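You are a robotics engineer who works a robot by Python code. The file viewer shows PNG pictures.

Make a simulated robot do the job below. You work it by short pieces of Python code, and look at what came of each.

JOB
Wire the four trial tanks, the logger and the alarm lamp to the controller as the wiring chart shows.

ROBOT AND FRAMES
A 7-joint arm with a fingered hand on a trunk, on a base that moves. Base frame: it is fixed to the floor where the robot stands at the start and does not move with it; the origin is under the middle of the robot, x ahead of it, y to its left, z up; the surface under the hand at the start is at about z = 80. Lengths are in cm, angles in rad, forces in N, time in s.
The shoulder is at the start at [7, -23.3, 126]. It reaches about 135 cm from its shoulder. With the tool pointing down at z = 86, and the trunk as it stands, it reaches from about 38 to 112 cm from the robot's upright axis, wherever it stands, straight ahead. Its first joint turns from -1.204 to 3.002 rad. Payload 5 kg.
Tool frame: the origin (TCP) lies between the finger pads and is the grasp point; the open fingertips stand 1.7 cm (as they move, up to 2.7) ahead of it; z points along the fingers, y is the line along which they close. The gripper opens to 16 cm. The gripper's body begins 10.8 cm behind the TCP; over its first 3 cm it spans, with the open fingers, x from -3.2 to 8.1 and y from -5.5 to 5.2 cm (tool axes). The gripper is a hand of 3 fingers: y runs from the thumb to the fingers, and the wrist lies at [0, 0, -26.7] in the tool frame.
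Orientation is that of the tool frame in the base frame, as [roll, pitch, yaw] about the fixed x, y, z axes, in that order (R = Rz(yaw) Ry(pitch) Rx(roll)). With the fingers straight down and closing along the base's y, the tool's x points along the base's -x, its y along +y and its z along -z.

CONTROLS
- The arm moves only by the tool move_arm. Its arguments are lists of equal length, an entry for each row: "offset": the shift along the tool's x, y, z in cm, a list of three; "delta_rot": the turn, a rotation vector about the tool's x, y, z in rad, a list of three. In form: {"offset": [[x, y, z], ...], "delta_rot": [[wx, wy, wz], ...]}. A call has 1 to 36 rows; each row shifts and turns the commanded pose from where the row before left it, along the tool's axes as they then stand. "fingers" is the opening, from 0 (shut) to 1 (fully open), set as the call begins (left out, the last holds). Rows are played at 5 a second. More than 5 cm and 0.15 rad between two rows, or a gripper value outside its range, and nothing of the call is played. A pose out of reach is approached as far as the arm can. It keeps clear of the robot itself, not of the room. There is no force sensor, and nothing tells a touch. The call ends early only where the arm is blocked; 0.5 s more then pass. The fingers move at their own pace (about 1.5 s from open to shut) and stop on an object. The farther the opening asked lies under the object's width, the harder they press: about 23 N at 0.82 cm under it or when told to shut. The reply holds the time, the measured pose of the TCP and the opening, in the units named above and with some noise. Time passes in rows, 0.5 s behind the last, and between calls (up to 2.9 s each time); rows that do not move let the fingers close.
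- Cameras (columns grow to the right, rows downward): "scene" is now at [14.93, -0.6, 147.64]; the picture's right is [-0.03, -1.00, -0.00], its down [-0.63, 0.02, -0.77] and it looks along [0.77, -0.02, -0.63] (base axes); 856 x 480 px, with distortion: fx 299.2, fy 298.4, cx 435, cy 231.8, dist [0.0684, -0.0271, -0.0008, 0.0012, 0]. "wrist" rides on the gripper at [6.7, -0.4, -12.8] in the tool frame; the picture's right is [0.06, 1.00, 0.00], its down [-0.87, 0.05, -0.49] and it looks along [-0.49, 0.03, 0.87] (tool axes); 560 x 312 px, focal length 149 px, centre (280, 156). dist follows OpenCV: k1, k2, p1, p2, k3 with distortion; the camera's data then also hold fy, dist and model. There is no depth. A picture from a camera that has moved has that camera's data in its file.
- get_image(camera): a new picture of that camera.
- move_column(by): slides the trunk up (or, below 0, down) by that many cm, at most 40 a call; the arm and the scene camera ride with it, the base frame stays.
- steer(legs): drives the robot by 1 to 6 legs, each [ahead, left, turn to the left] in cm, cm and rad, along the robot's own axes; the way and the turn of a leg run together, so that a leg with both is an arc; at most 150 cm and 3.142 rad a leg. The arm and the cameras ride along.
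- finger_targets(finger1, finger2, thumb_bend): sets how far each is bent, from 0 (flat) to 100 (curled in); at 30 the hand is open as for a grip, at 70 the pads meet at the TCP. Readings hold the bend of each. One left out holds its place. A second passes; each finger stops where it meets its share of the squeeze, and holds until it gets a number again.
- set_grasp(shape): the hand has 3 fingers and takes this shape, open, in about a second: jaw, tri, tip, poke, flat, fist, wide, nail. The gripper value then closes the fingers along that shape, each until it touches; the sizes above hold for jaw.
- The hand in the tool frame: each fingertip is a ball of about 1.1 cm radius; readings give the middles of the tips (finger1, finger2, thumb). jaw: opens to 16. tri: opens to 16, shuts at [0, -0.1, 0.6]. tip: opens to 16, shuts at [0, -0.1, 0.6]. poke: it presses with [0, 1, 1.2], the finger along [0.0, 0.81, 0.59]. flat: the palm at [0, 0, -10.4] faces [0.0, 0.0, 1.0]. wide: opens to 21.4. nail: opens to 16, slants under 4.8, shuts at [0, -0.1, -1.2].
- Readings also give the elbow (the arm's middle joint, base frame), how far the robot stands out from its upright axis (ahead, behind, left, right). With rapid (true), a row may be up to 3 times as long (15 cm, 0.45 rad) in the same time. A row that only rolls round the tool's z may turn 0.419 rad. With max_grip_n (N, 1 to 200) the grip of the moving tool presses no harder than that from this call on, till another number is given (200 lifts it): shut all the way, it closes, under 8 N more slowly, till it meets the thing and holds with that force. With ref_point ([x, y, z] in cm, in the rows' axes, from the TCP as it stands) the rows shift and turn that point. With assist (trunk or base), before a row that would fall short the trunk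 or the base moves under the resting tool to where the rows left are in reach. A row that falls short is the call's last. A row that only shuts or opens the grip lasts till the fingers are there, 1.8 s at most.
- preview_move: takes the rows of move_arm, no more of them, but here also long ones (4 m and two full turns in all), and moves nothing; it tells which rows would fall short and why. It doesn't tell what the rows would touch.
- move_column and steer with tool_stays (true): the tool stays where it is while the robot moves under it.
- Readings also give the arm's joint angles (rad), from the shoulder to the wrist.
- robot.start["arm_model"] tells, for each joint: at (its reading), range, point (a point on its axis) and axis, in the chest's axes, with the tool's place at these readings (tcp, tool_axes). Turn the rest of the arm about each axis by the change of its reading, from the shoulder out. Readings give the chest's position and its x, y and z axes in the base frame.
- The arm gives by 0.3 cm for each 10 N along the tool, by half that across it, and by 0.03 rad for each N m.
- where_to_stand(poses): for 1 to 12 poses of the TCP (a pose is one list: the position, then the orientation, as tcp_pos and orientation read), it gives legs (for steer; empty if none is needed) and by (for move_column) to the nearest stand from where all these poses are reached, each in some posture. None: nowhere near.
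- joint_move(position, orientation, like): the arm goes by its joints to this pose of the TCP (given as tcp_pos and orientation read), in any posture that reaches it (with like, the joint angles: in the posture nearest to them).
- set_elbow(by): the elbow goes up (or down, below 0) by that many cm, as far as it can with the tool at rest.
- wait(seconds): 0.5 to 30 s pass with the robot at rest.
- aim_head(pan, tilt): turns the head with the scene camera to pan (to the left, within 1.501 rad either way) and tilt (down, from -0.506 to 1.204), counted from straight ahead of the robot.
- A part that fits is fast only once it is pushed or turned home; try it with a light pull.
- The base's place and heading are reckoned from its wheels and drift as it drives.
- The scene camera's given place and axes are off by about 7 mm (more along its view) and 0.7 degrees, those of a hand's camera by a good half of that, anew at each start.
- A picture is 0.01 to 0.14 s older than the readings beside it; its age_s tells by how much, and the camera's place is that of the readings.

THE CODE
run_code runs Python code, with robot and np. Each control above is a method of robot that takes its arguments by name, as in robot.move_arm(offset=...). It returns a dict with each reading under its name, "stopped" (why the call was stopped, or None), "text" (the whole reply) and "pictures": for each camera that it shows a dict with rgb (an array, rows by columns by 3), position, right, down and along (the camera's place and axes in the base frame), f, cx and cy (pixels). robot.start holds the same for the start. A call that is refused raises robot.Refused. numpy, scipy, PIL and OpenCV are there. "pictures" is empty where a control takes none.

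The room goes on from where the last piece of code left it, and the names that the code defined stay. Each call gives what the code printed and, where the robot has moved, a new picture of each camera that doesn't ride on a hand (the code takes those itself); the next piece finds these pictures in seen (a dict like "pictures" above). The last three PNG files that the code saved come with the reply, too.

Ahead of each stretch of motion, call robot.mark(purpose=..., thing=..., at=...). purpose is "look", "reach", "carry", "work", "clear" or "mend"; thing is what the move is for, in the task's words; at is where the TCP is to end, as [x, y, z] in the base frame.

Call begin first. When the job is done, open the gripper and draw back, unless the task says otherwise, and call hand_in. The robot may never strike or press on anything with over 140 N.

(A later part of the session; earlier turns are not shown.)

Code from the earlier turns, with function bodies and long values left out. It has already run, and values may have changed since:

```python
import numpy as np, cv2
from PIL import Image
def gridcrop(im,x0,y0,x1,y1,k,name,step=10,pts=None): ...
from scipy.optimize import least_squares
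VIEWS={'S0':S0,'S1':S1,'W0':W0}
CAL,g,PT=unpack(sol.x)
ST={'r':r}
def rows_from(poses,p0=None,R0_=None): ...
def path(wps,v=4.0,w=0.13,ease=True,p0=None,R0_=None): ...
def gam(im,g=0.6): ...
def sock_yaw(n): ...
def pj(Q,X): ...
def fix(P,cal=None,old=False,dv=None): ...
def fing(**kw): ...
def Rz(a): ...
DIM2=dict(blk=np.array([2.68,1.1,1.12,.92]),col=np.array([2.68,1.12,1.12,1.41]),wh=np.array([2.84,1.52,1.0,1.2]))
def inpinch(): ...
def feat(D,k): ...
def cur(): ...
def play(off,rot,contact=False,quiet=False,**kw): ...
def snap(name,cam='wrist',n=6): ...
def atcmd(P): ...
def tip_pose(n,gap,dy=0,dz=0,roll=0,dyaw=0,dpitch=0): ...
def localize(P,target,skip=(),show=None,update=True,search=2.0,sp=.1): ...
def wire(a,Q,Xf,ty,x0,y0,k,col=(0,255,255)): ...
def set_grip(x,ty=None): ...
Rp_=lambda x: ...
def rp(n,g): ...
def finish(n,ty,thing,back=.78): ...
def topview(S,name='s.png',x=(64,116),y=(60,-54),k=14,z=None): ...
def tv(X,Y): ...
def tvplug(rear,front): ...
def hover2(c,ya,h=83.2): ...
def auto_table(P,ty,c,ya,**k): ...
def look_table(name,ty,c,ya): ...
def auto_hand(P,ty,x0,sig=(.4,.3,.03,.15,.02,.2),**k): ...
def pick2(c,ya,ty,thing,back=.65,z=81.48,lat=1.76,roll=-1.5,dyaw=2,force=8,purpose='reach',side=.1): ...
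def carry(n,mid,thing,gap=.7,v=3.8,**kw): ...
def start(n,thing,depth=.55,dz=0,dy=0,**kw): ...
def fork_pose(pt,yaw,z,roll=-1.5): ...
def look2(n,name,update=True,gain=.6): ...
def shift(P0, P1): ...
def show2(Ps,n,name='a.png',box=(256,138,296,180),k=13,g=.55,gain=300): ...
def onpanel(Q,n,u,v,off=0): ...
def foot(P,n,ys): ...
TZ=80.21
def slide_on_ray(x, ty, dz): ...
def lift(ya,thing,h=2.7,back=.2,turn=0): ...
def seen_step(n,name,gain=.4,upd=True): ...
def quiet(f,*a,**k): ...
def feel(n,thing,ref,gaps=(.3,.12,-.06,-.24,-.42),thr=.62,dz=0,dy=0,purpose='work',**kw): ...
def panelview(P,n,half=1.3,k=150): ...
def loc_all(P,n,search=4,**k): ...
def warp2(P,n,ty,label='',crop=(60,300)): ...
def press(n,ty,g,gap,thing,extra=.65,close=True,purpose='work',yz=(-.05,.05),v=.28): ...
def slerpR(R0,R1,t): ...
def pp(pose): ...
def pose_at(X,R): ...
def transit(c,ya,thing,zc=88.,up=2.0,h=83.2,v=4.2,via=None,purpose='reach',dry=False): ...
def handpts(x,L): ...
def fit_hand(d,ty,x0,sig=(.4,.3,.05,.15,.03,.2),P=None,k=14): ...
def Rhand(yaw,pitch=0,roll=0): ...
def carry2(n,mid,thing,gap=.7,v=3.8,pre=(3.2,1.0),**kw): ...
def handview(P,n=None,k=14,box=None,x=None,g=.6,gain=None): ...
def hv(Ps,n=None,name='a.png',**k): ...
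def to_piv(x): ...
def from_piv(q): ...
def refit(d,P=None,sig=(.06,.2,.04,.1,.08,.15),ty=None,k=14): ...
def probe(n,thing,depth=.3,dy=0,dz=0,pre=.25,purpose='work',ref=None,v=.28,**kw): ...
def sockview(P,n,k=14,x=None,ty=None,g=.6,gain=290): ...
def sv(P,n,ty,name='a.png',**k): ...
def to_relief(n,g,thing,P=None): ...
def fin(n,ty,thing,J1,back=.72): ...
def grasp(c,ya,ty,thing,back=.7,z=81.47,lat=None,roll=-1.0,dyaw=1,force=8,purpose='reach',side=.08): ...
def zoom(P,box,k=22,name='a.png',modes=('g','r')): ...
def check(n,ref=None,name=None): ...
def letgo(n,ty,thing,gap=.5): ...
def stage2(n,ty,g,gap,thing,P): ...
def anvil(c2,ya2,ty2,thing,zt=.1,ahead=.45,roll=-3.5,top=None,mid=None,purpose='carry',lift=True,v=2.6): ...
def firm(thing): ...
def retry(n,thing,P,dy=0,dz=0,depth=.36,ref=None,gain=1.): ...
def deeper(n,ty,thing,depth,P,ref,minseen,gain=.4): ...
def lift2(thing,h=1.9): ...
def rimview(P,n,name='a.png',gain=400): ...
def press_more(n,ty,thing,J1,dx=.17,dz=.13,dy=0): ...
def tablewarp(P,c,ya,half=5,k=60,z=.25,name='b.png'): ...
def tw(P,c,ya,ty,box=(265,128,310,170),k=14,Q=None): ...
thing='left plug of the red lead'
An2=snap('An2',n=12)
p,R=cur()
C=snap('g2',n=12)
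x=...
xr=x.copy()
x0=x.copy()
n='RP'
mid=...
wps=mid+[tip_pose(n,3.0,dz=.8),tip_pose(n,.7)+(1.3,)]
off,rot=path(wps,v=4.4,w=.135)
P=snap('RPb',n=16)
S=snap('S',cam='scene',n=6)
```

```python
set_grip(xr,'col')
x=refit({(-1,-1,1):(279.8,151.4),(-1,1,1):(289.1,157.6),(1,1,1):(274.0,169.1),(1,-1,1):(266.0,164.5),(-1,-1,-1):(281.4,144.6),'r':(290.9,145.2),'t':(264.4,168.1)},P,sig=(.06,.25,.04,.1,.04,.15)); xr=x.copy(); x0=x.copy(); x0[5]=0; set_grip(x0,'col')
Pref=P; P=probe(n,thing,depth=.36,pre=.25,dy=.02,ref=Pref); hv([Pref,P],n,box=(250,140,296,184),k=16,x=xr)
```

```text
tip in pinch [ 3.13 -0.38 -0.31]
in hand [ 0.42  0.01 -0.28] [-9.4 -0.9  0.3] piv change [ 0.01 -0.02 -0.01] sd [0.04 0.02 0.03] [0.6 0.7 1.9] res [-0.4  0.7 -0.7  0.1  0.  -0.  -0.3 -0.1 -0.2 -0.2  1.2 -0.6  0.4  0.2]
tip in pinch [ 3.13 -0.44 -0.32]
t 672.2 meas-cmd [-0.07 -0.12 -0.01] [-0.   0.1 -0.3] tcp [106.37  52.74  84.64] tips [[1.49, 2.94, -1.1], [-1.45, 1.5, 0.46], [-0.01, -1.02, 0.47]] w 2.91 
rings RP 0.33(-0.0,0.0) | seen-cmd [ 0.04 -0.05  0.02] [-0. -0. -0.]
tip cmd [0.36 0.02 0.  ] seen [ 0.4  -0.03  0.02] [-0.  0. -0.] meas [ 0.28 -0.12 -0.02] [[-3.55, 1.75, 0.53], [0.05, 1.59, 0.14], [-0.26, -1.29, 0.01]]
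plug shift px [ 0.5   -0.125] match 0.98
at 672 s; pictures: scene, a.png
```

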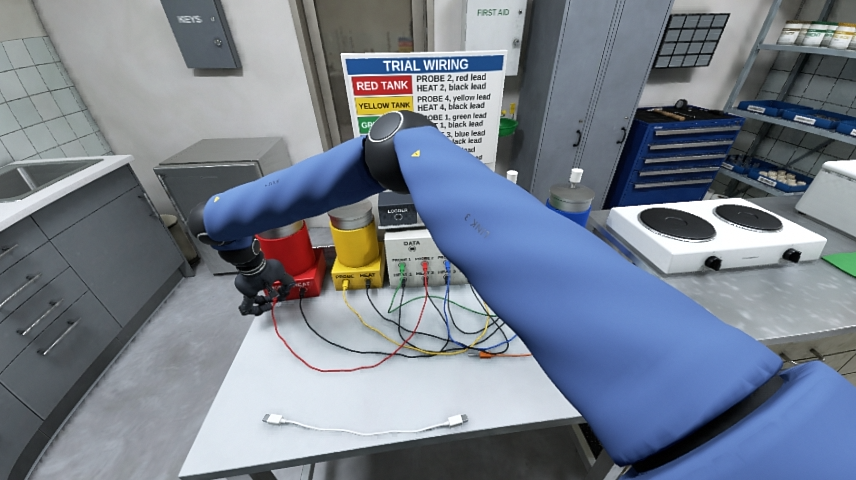

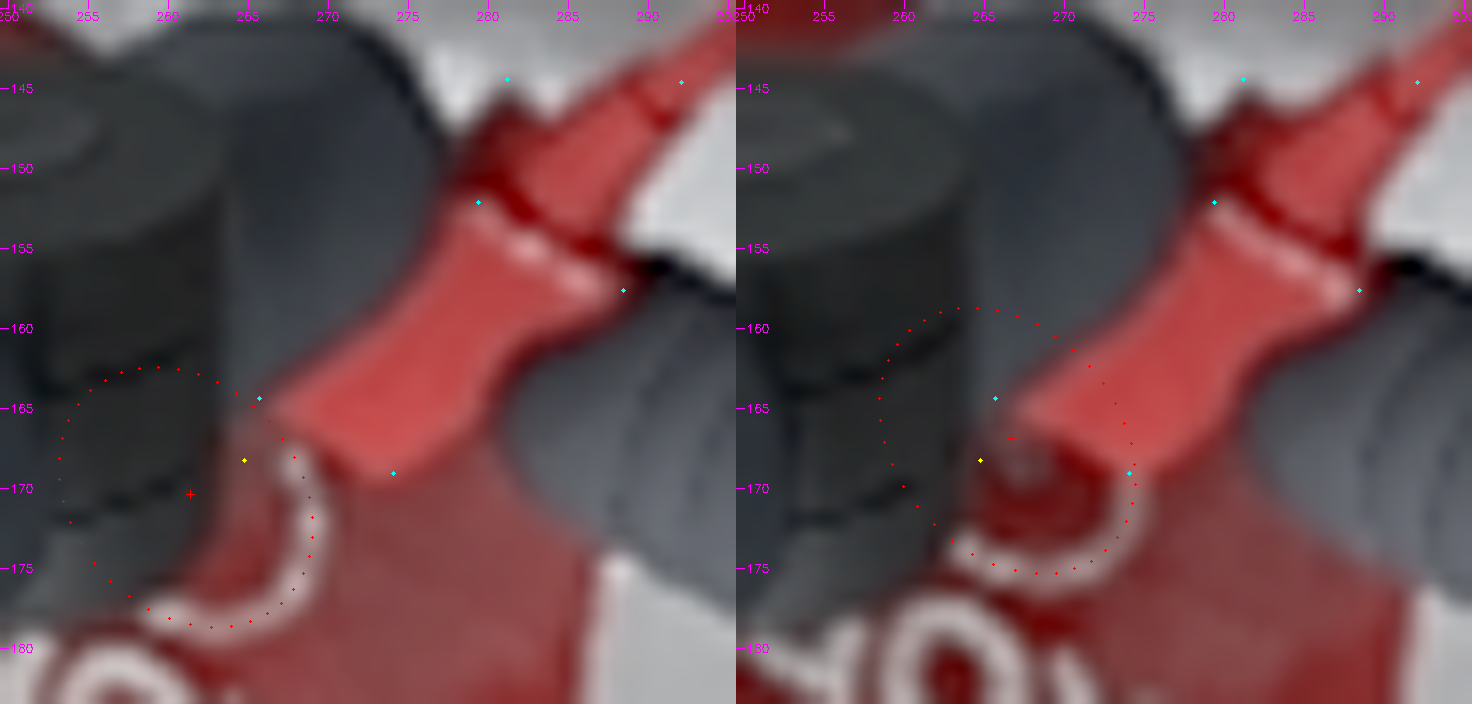

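```python
P=deeper(n,'col',thing,.95,P,Pref,.7)
```

```text
t 673.1 meas-cmd [-0.15 -0.04  0.02] [-0.1  0.2 -0.3] tcp [106.96  52.74  84.64] tips [[1.49, 2.94, -1.1], [-1.45, 1.5, 0.46], [-0.01, -1.02, 0.47]] w 2.94 
rings RP 0.30(0.0,-0.0) | seen-cmd [-0.03  0.05 -0.01] [0. 0. 0.]
tip cmd [ 0.95 -0.    0.  ] seen [ 0.92  0.05 -0.01] [ 0. -0.  0.] meas [ 0.79 -0.05  0.01] [[-3.55, 1.75, 0.53], [0.05, 1.59, 0.14], [-0.26, -1.29, 0.01]]
plug shift px [1.125 0.   ] match 0.97
t 674.0 bend [66.0, 65.0, 68.0] tips [[1.49, 2.94, -1.1], [-1.54, 2.14, 0.56], [-0.05, -1.64, 0.52]] d 4.06 
rings RP 0.38(-0.0,0.0) | seen-cmd [ 0.06 -0.03  0.05] [-0. -0. -0.]
[-2.22 -0.08  0.28] [-2.16 -0.11  0.32] [[-3.55, 1.75, 0.53], [-0.08, 2.21, -0.01], [0.02, -1.85, 0.06]]
at 674 s; pictures: scene, a.png
```

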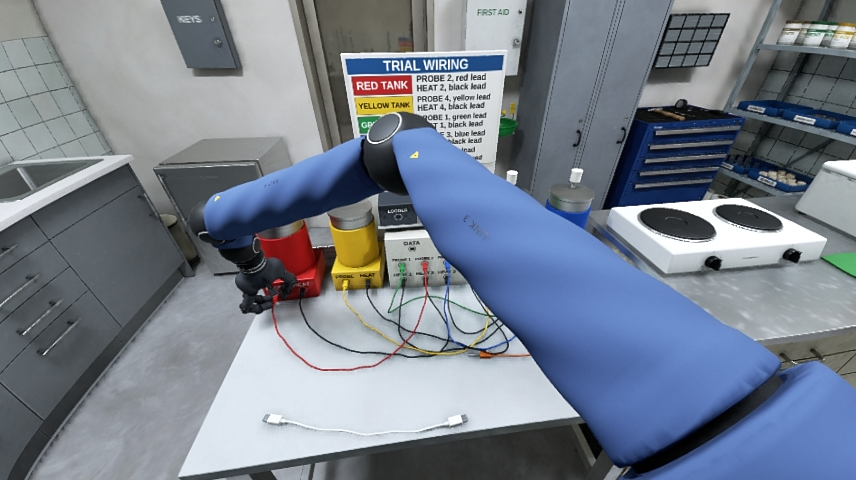

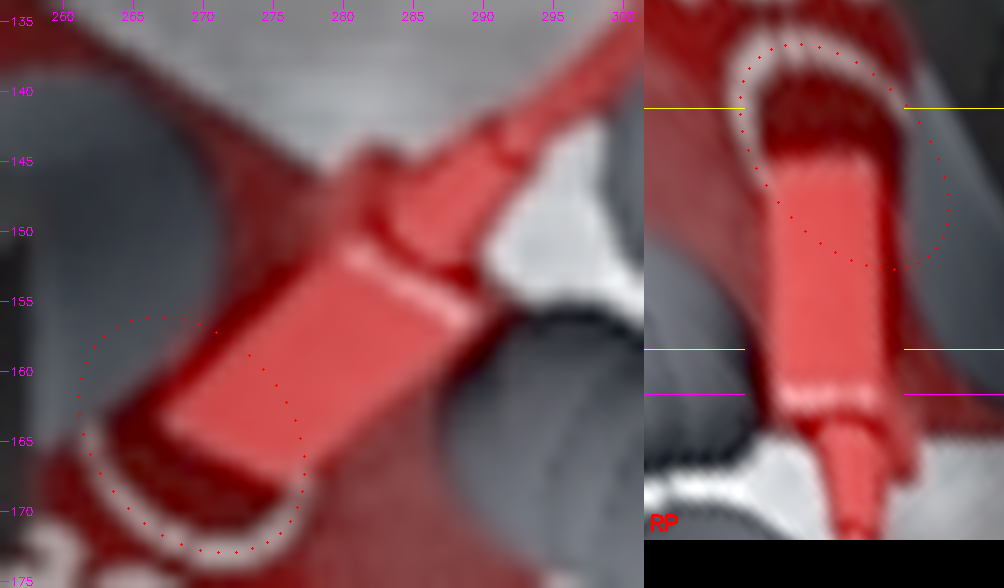

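```python
gap=.55
J1=stage2(n,'col',[-(2.68+1.15+gap),-.1,0],gap,thing,P)
```

```text
t 675.5 meas-cmd [-0.11 -0.11 -0.16] [-0.2  0.2 -0.5] tcp [104.8   52.81  84.21] tips [[1.49, 2.94, -1.1], [-1.54, 2.14, 0.56], [-0.01, -1.62, 0.41]] w 3.52 
rings RP 0.39(0.0,0.0) YP 0.71(-0.1,-0.8) | seen-cmd [-0.13 -0.11  0.01] [-0.   0.  -0.1]
[-4.46 -0.02 -0.19] [[-3.55, 1.75, 0.53], [-0.08, 2.21, -0.01], [-0.05, -1.85, 0.15]]
t 676.7 bend [66.0, 71.0, 70.0] tips [[1.49, 2.94, -1.1], [-1.5, 0.77, 0.48], [-0.01, -1.14, 0.38]] d 2.42 
rings RP 0.39(0.1,0.0) YP 0.71(-0.2,-0.4) | seen-cmd [-0.13  0.    0.02] [-0.  0. -0.]
t 678.4 meas-cmd [-0.49  0.11 -0.14] [-0.3  0.2  0.1] tcp [106.05  52.9   84.26] tips [[1.49, 2.94, -1.1], [-1.52, 0.85, 0.45], [0.03, -0.94, 0.45]] w 2.82 
rings RP 0.23(0.1,-0.1) RH 0.73(-0.0,0.1) YP 0.71(-0.3,0.1) | seen-cmd [-0.46  0.12 -0.03] [-0.1  0.   0. ]
[[-3.55, 1.75, 0.53], [0.35, 1.02, 0.25], [-0.33, -1.24, 0.01]] [-3.13  0.09 -0.15] [-3.59  0.23 -0.18]
at 678 s; pictures: scene, b.png
```

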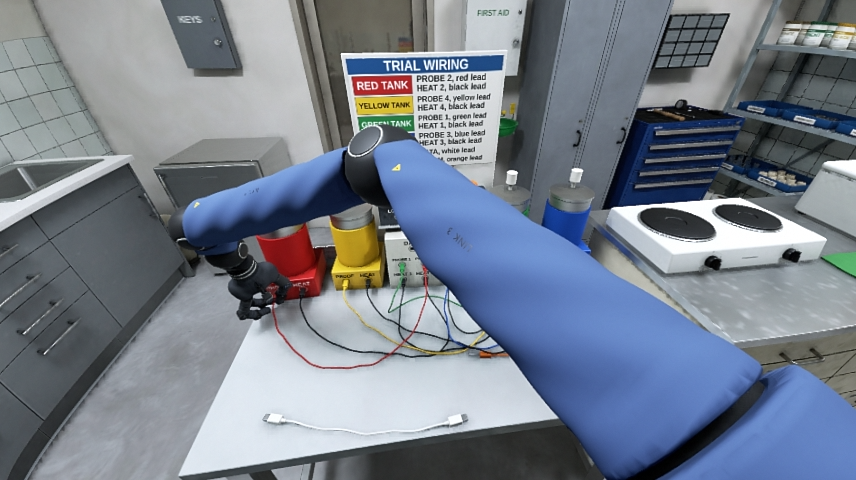

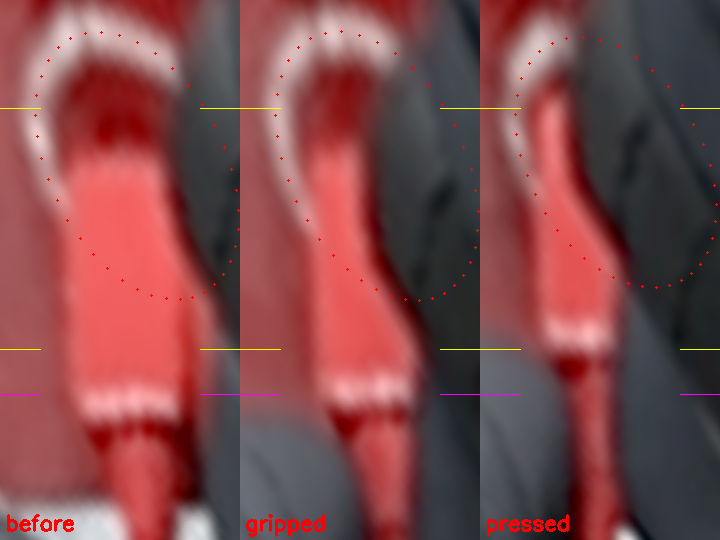

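```python
J3=fin(n,'col',thing,J1,back=.8)
```

```text
t 679.5 meas-cmd [ 0.18 -0.06 -0.18] [-0.2 -0.1 -0.2] tcp [105.25  52.87  84.26] tips [[1.49, 2.94, -1.1], [-1.5, 0.78, 0.39], [-0.01, -1.03, 0.37]] w 3.0 
rings RP 0.33(-0.0,-0.0) | seen-cmd [ 0.01 -0.03 -0.01] [-0.  0. -0.]
t 680.4 bend [66.0, 65.0, 69.0] tips [[1.49, 2.94, -1.1], [-1.54, 2.13, 0.62], [0.0, -1.39, 0.46]] d 3.85 
rings RP 0.34(-0.0,-0.0) | seen-cmd [ 0.01 -0.08 -0.02] [-0.  0. -0.]
at 680 s; pictures: scene, b.png, s.png
```

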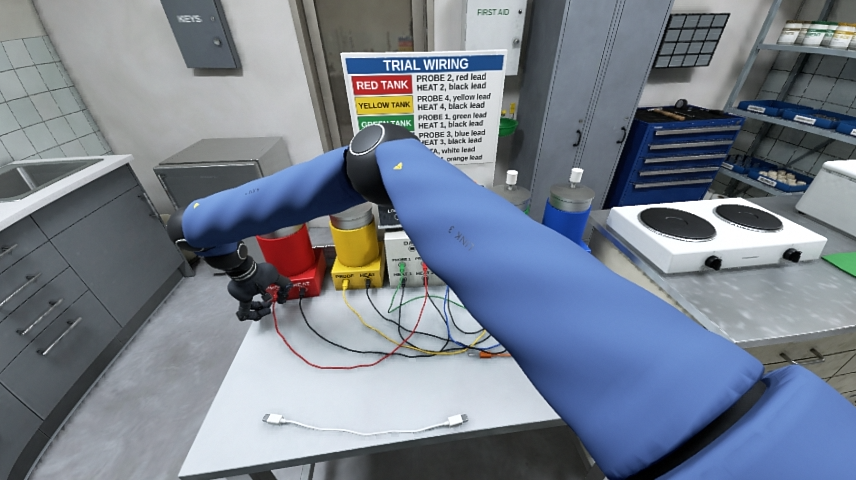

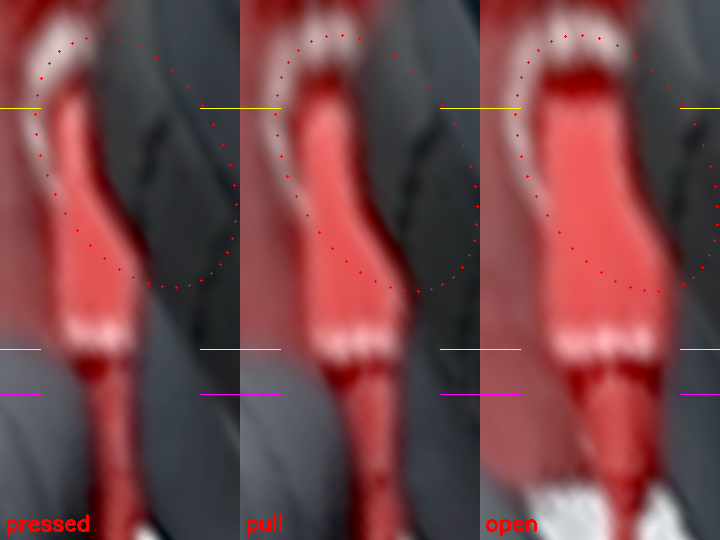

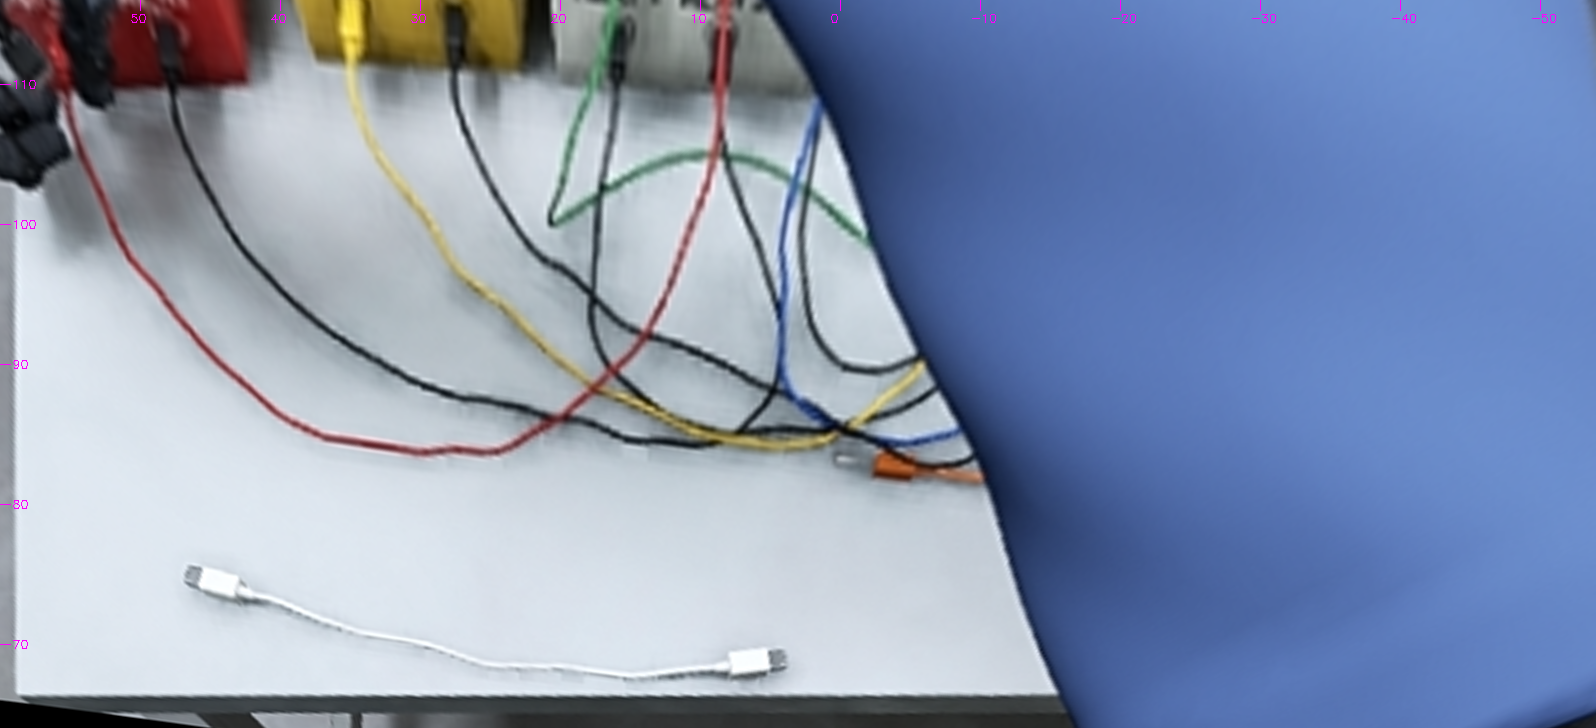

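```python
print(list(VIEWS.keys()))
am=robot.start['arm_model']
try: print([(j['range']) for j in am['joints']])
except Exception as e: print(am)
print(ST['r']['text'].split('joint angles:')[1].split('\n')[0])
def sockview(P,n,half=2.0,k=110):
    M=Rz(np.degrees(sock_yaw(n))); N=int(2*half*k); gz,gy=np.meshgrid(np.linspace(half,-half,N),np.linspace(half,-half,N),indexing='ij')
    W=PT[n]+np.stack([0*gy,gy,gz],-1).reshape(-1,3)@M.T; Q=P.get('Q') or fix(atcmd(P)); uv=pj(Q,W).reshape(N,N,2).astype(np.float32)
    a=cv2.remap(gam(P['rgb'],.6),uv[...,0],uv[...,1],cv2.INTER_CUBIC)
    for t in np.arange(-half+.5,half,.5):
        q=int((half-t)*k); cv2.line(a,(q,0),(q,8),(255,0,255),1); cv2.line(a,(0,q),(8,q),(255,0,255),1)
    cv2.drawMarker(a,(N//2,N//2),(255,0,0),cv2.MARKER_CROSS,9,1); return a
Pv=VIEWS['P2b']
Image.fromarray(np.hstack([sockview(Pv,'DATA'),sockview(Pv,'ALARM'),sockview(VIEWS['P2c'],'DATA')])).save('a.png')
```

```text
['S0', 'S1', 'W0', 'W2', 'S2', 'W3', 'S3', 'W4', 'S4', 'W5', 'W6', 'S6', 'W7', 'W8', 'W9', 'S9', 'W10', 'S10', 'W11', 'W12', 'W13', 'S13', 'W14', 'W15', 'W16', 'W17', 'W18', 'W19', 'W20', 'W21', 'W22', 'W23', 'W24', 'W25', 'W26', 'W27', 'S28', 'W28', 'Wh1', 'g0', 'g1', 'g2', 'Wh1b', 'Wh1c', 'Wh1d', 'H3a', 'H3b', 'H3c', 'H3d', 'H3e', 'H3f', 'H3g', 'H3i', 'p0', 'p1', 'p2', 'H3j', 'Wh2', 'BHa', 'BHb', 'BHc', 'BHi', 'w', 's', 'BHm1', 'BHm2', 'BHm3', 'BHm4', 'BHm5', 'BHm6', 'BHm7', 'BHm8', 'BHp0', 'BHp1', 'BHp2', 'BHp3', 'Wh3', 'g0b', 'H2a', 'H2b', 'H2c', 'H2d', 'H2e', 'H2p0', 'H2p1', 'H2p2', 'H2p3', 'H3k', 'H3p0', 'H3p1', 'H3p2', 'H3p3', 'Wh4', 'H1a', 'H1c', 'H1d', 'Wh5', 'H1b', 'Wh6', 'H1f1', 'H1f2', 'H1f3', 'H1f4', 'Wh7', 'Av', 'Aw', 'Ax', 'H1e', 'H1g', 'H1h', 'H1i', 'H1f', 'H1j', 'H1p0', 'H1p1', 'H1p2', 'H1p3', 'S', 'H1p4', 'H1q0', 'H1q1', 'H2q',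 'Gh', 'An', 'An2', 'P1a', 'P1b', 'P1c', 'P1e', 'P1j', 'P1p0', 'P1p1', 'P1p2', 'P1p3', 'Kh', 'RHa', 'RHb', 'RHc', 'RHd', 'RHe', 'RHj', 'RHp0', 'RHp1', 'RHp2', 'RHp3', 'YHa', 'YHb', 'YHc', 'YHe', 'YHj', 'YHp0', 'YHp1', 'YHp2', 'YHp3', 'GPa', 'GPb', 'GPc', 'GPe', 'GPj', 'GPp0', 'GPp1', 'GPp2', 'GPp3', 'GHa', 'GHb', 'GHc', 'GHe', 'GHj', 'GHp0', 'GHp1', 'GHp1b', 'GHp2', 'GHp3', 'H4a', 'H4b', 'H4c', 'H4e', 'H4j', 'H4p0', 'H4p1', 'H4p2', 'H4p3', 'Yh', 'P4a', 'P4b', 'P4c', 'P4e', 'P4j', 'P4p0', 'P4p1', 'P4p2', 'P4p3', 'Bh', 'P3a', 'P3b', 'P3c', 'P3e', 'P3j', 'P3p0', 'P3p1', 'P3p2', 'P3p3', 'BPa', 'BPb', 'BPc', 'BPe', 'BPj', 'BPp0', 'BPp1', 'BPp2', 'BPp3', 'Rh', 'P2a', 'P2b', 'P2c', 'P2e', 'P2j', 'P2p0', 'P2p1', 'P2p2', 'P2p3', 'T', 'W', 'r0', 'YPa', 'YPb', 'YPc', 'YPe', 'YPj', 'YPp0', 'YPp1', 'YPp2', 'YPp3', 'g00', 'RPa', 'RPb', 'RPc', 'RPe', 'RPj', 'RPp0', 'RPp1', 'RPp2', 'RPp3']
{'at': [2.12581, 0.30055, -1.87815, 1.54339, -1.46119, 0.52639, 1.18979], 'range': [[-1.15192, 2.96706], [-0.40143, 2.56563], [-2.56563, 2.56563], [0.03491, 2.51327], [-1.46608, 1.46608], [-2.00713, 2.00713], [-3.00197, 3.00197]], 'point': [[6.37, -14.22, 0.12], [6.37, -23.02, 0.14], [20.01, -27.98, 8.7], [53.33, -36.14, 28.27], [74.23, 0.9, 26.18], [78.69, -0.89, 18.08], [78.74, -0.92, 12.58]], 'axis': [[0.0, -1.0, 0.0024], [0.5312, -0.002, -0.8472], [0.8093, -0.2948, 0.5081], [-0.4304, 0.291, 0.8544], [0.798, -0.3196, 0.5109], [0.3721, 0.9282, -0.0007], [0.0088, -0.0043, -1.0]], 'slides': [False, False, False, False, False, False, False], 'tcp': [78.93, -1.01, -8.59], 'tool_axes': [[-1.0, 0.0002, -0.0089], [0.0003, 1.0, -0.0043], [0.0088, -0.0043, -1.0]]}
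 [1.756, -0.377, -2.068, 1.094, -1.131, 0.054, 0.897]
(P, n, half=1.3, k=150)
at 680 s; pictures: a.png
```

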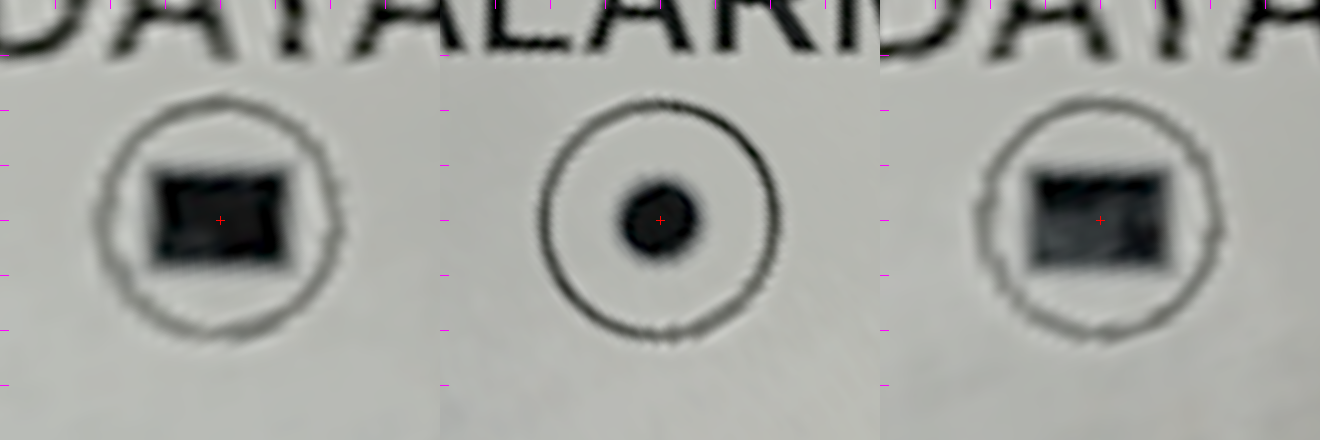

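```python
def pv(poses):
    off,rot=rows_from(poses); t=robot.preview_move(offset=off,delta_rot=rot)['text']; return t
base=[pose_at([100,40,95],Rhand(0)),pose_at([103,12,96],Rhand(5))]
for yw_ in (-90,-120,-140,-160,170):
    mids=[pose_at([90,10,92],Rhand(yw_/2))]
    print(yw_, pv(base+mids+[hover2(np.array([75,8,80.7]),yw_,81.5)])[:300].replace('\n',' | '))
for yw_ in (200,225):
    print(yw_, pv(base+[pose_at([95,10,92],Rhand(yw_/3)),pose_at([85,10,92],Rhand(2*yw_/3)),hover2(np.array([75,8,80.7]),yw_,81.5)])[:300].replace('\n',' | '))
print('LOG', pv(base+[pose_at([100,14,106],Rhand(5)),pose_at(PT['LOG']-[2.4,0,0],Rhand(8))])[:200])
print('LAMP', pv(base+[pose_at([100,0,106],Rhand(5)),pose_at(PT['LAMP']-[2.4,0,0],Rhand(8))])[:200])
print(np.degrees(sock_yaw('DATA')),np.degrees(sock_yaw('LOG')),np.degrees(sock_yaw('LAMP')))
```

```text
-90 every row is in reach | fingertips at the last pose, as now bent (base frame): [[75.9, 12.3, 81.8], [76.4, 8.8, 81.2], [72.6, 8.8, 81.5]]
-120 would fall short: row 4 (row 4: joint 5, 7 at its end (1 is at the shoulder); short by 6.4 cm and 0.367 rad; another posture of the arm reaches the last pose; with assist the robot looks for a place from which the rows are in reach) | fingertips at the last pose, as now bent (base frame): [[77.8, 11.2
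-140 would fall short: row 4 (row 4: joint 5, 7 at its end (1 is at the shoulder); short by 9.5 cm and 0.646 rad; another posture of the arm reaches the last pose; with assist the robot looks for a place from which the rows are in reach) | fingertips at the last pose, as now bent (base frame): [[78.7, 10.0
-160 would fall short: row 4 (row 4: joint 5, 7 at its end (1 is at the shoulder); short by 11.9 cm and 0.925 rad; another posture of the arm reaches the last pose; with assist the robot looks for a place from which the rows are in reach) | fingertips at the last pose, as now bent (base frame): [[79.1, 8.5
170 every row is in reach | fingertips at the last pose, as now bent (base frame): [[78.7, 6.4, 81.8], [75.2, 6.4, 81.2], [75.8, 10.2, 81.5]]
200 every row is in reach | fingertips at the last pose, as now bent (base frame): [[79.1, 8.5, 81.8], [76.0, 6.9, 81.2], [74.6, 10.4, 81.5]]
225 every row is in reach | fingertips at the last pose, as now bent (base frame): [[78.5, 10.3, 81.8], [76.4, 7.5, 81.2], [73.7, 10.1, 81.5]]
LOG every row is in reach
fingertips at the last pose, as now bent (base frame): [[107.3, 16.9, 105.7], [110.7, 17.8, 105.1], [111.2, 14.0, 105.2]]
LAMP every row is in reach
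fingertips at the last pose, as now bent (base frame): [[107.4, -5.1, 105.7], [110.8, -4.2, 105.1], [111.3, -8.0, 105.2]]
-2.7183410223371403 -2.291831180523293 -2.291831180523293
at 680 s; pictures: scene
```

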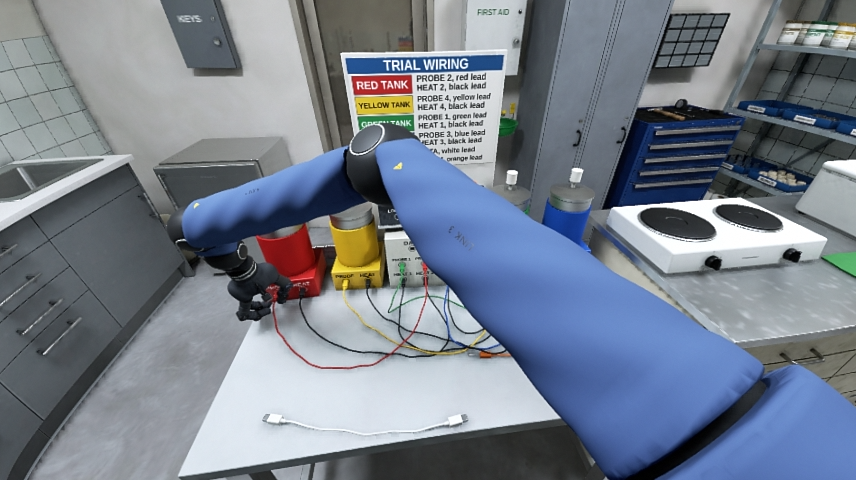

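```python
thing='left plug of the white lead'; c=np.array([74.3,44.5,80.71]); ya=77.
robot.mark(purpose='clear',thing='left plug of the red lead',at=cur()[0].round(1).tolist())
fing(finger2=63)
if transit(c,ya,thing,zc=89.):
    P,c,ya=look_table('T','wh',c,ya)
    tablewarp(P,[86.5,40,0],48,half=6,k=70,z=.2)
```

```text
t 681.3 bend [66.0, 63.0, 69.0] tips [[1.49, 2.94, -1.1], [-1.55, 2.5, 0.57], [0.0, -1.39, 0.46]] d 4.19 
14 rows
t 685.3 meas-cmd [-0.11  0.14 -0.08] [ 0.1  0.2 -0.1] tcp [74.77 43.15 83.36] tips [[1.49, 2.94, -1.1], [-1.55, 2.5, 0.57], [0.0, -1.39, 0.46]] w 3.36 
edges 57/85 rms 0.33 plug [73.95 44.2 ] yaw 76.9 sd [0.015 0.029 0.011]
at 685 s; pictures: scene, a.png, b.png
```

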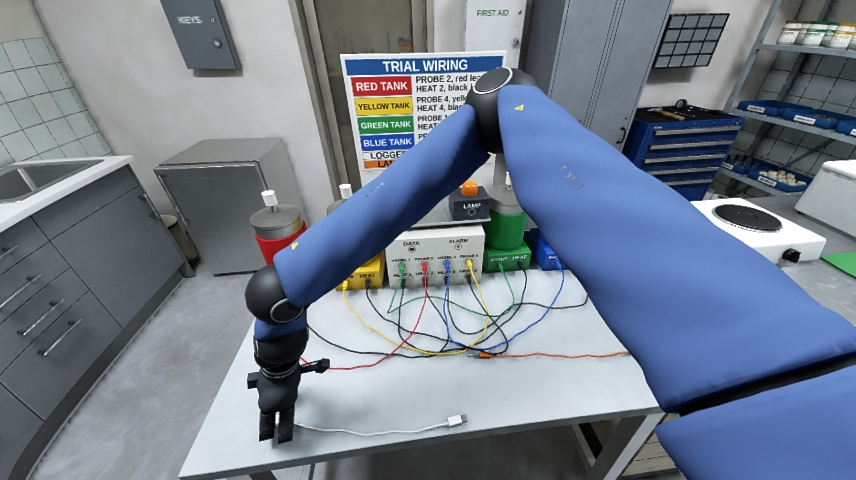

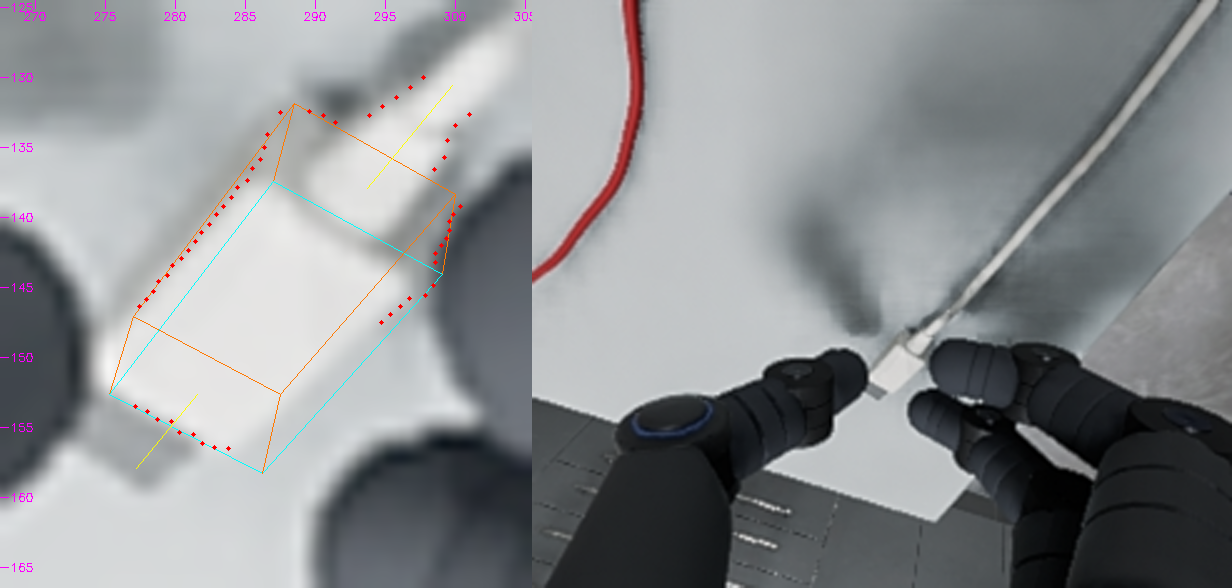

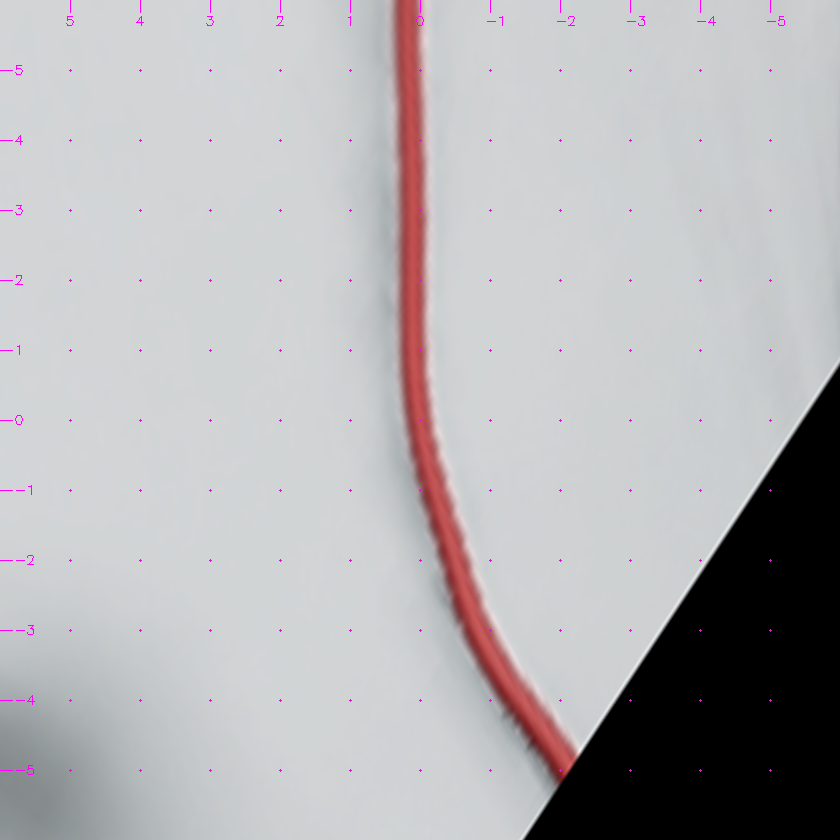

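```python
def stretch(P,box,k=16,lo=120,hi=240,step=2):
    im=np.clip((P['rgb'].astype(float)-lo)/(hi-lo),0,1)**1.3*255
    return gridcrop(im.astype(np.uint8),*box,k,None,step=step)
P=snap('T',n=20); box=(266,124,308,164)
a=stretch(P,box,k=18); b=stretch(P,box,k=18); M=Rz(ya); cc=np.array([74.05,44.25,80.71])
wire(b,fix(atcmd(P)),lambda L:cc+np.array(L)@M.T,'wh',box[0],box[1],18)
Image.fromarray(np.hstack([a,b])).save('a.png')
tablewarp(P,[93.5,37,0],45,half=6,k=70,z=.2)
```

```text
at 685 s; pictures: a.png, b.png
```

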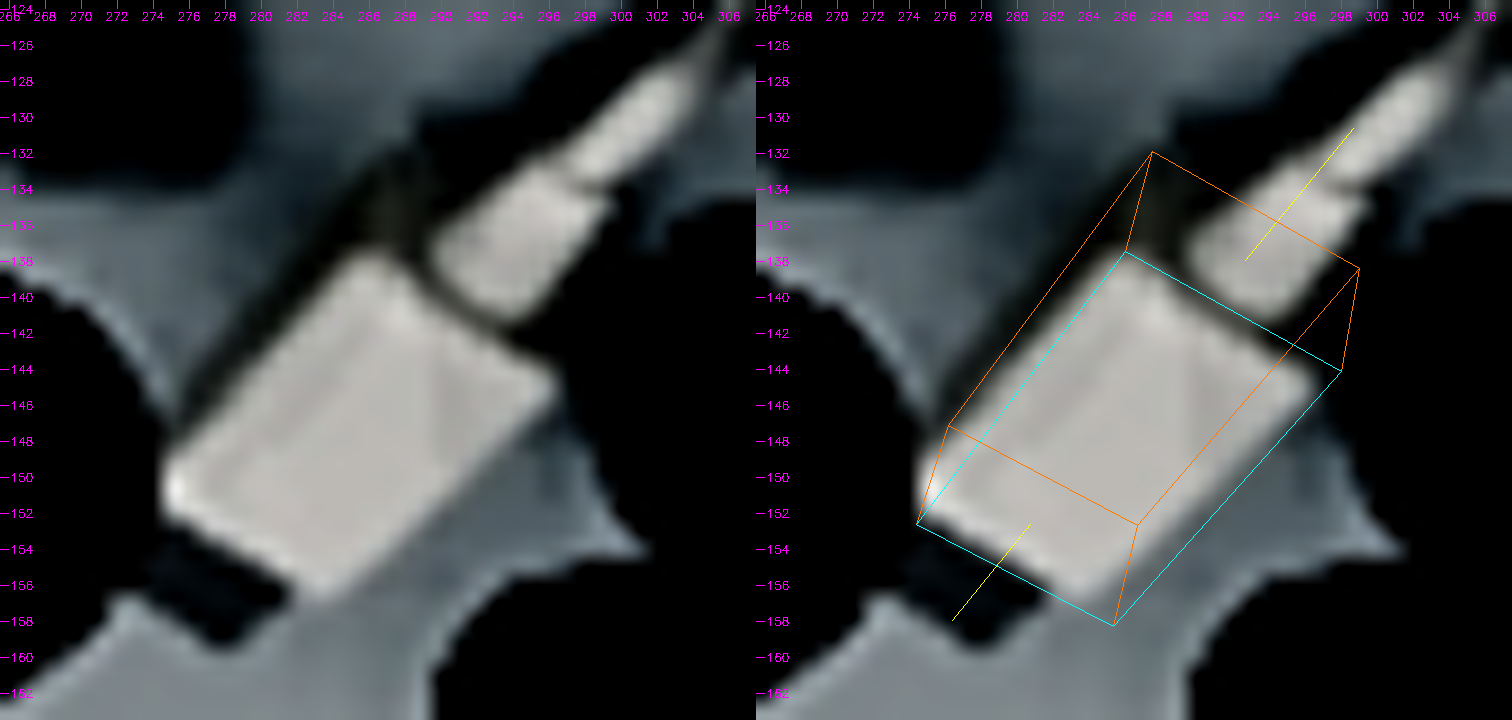

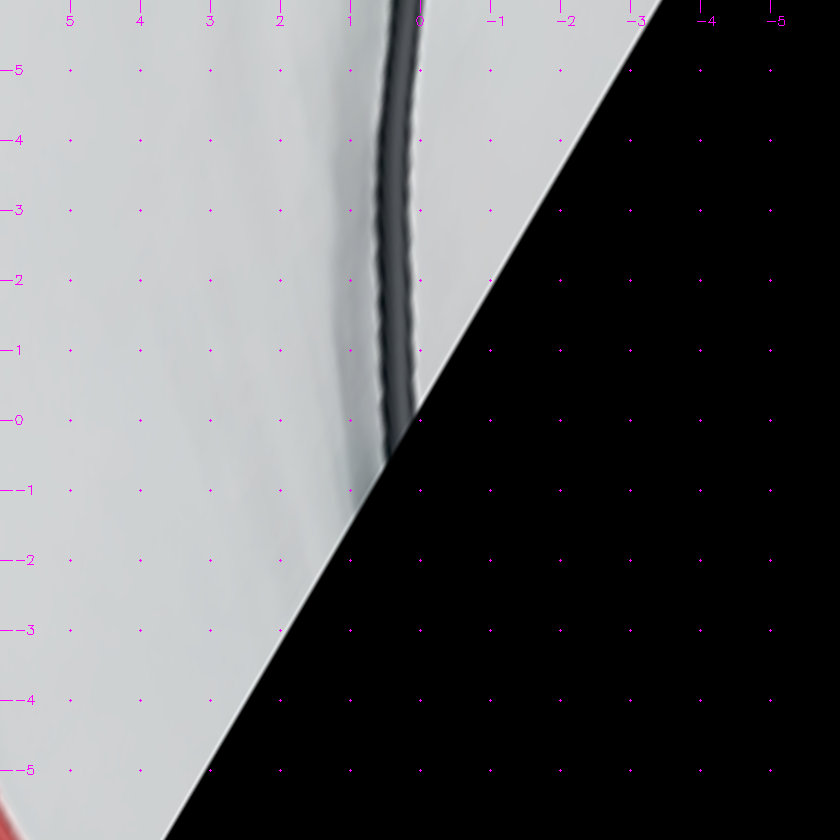

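```python
def fit_tab(P,ty,d,c,ya,free=False):
    Q=fix(atcmd(P)); D=np.array(DIM2[ty],float); U=np.array(list(d.values()))
    def f(q):
        D2=D.copy()
        if free: D2[:2]=q[3:5]
        L=np.array([feat(D2,k_) for k_ in d]); W=np.array([q[0],q[1],TZ+D[2]/2])+L@Rz(q[2]).T; return (pj(Q,W)-U).ravel()
    s=least_squares(f,[c[0],c[1],ya]+([D[0],D[1]] if free else [])); print(s.x.round(2),s.fun.round(1)); return np.array([s.x[0],s.x[1],TZ+D[2]/2]),s.x[2]
dW={(-1,-1,1):(285.8,136.8),(-1,1,1):(297.5,144.5),(1,1,1):(283.6,157.6),(1,-1,1):(273.8,151.3),(-1,-1,-1):(287.7,131.3)}
fit_tab(P,'wh',dW,c,ya,True); c,ya=fit_tab(P,'wh',dW,c,ya)
b=stretch(P,box,k=18,lo=60,hi=240); wire(b,fix(atcmd(P)),lambda L:c+np.array(L)@Rz(ya).T,'wh',box[0],box[1],18)
Image.fromarray(b).save('a.png')
S=snap('S',cam='scene',n=8); topview(VIEWS['S'],x=(80,102),y=(50,20),k=30,z=TZ+.24)
```

```text
[74.16 44.19 73.17  2.79  1.51] [ 0.3  0.2  0.  -0.3  0.3 -0.2 -0.4  0.  -0.1  0.2]
[74.16 44.2  73.33] [ 0.3  0.1  0.2 -0.4  0.2  0.  -0.6  0.2 -0.1  0.1]
at 685 s; pictures: a.png, s.png
```

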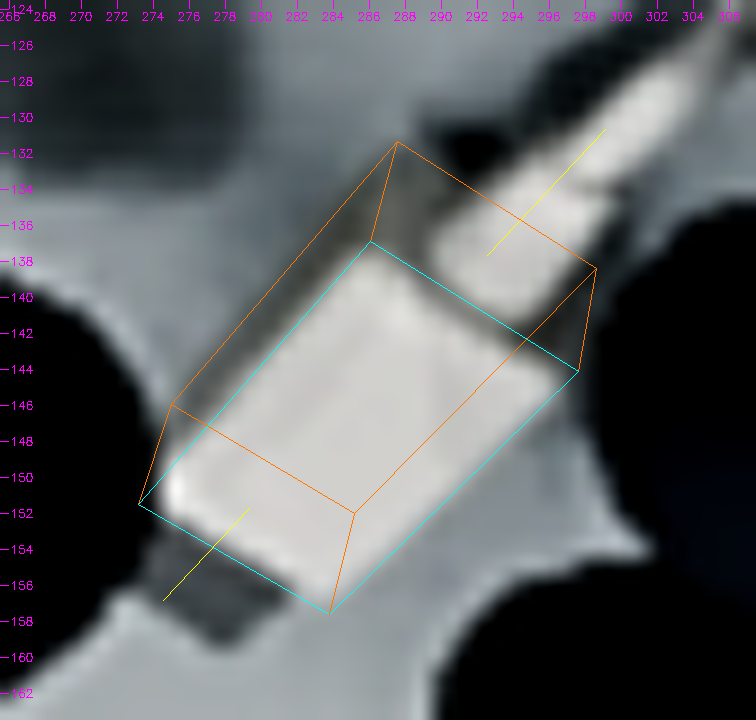

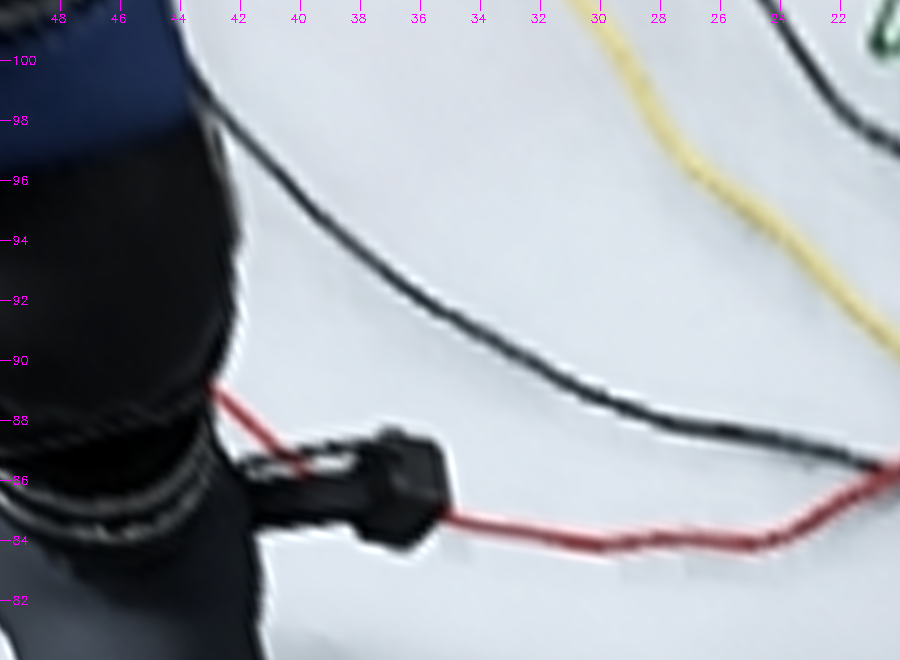

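```python
A,B,x=grasp(c,ya,'wh',thing,back=.7,z=81.41,roll=0)
Image.fromarray(np.hstack([stretch(p_,(256,134,300,176),k=16,lo=20,hi=230) for p_ in (A,B)])).save('b.png')
```

```text
t 686.6 meas-cmd [-0.06 -0.03  0.04] [-0.2 -0.2 -0.2] tcp [74.43 42.67 81.71] tips [[1.49, 2.94, -1.1], [-1.55, 2.5, 0.57], [0.0, -1.39, 0.46]] w 3.36 
tips z [81.951 81.342 81.497]
t 687.9 bend [66.0, 67.0, 69.0] tips [[1.49, 2.94, -1.1], [-1.55, 1.69, 0.4], [-0.01, -1.54, 0.58]] d 3.58 
hand z [81.71 81.69 81.69] plug z in pinch -0.66 [[-3.55, 1.75, 0.53], [0.04, 1.8, 0.2], [-0.03, -1.77, -0.02]]
edges 46/85 rms 0.28 in hand [ 0.78  0.15 -0.65] [-1.5  1.3  5.2] sd [0.04 0.03 0.03] [0.9 1.2 2.6]
tip in pinch [ 3.39  0.08 -0.59]
at 688 s; pictures: scene, a.png, b.png
```

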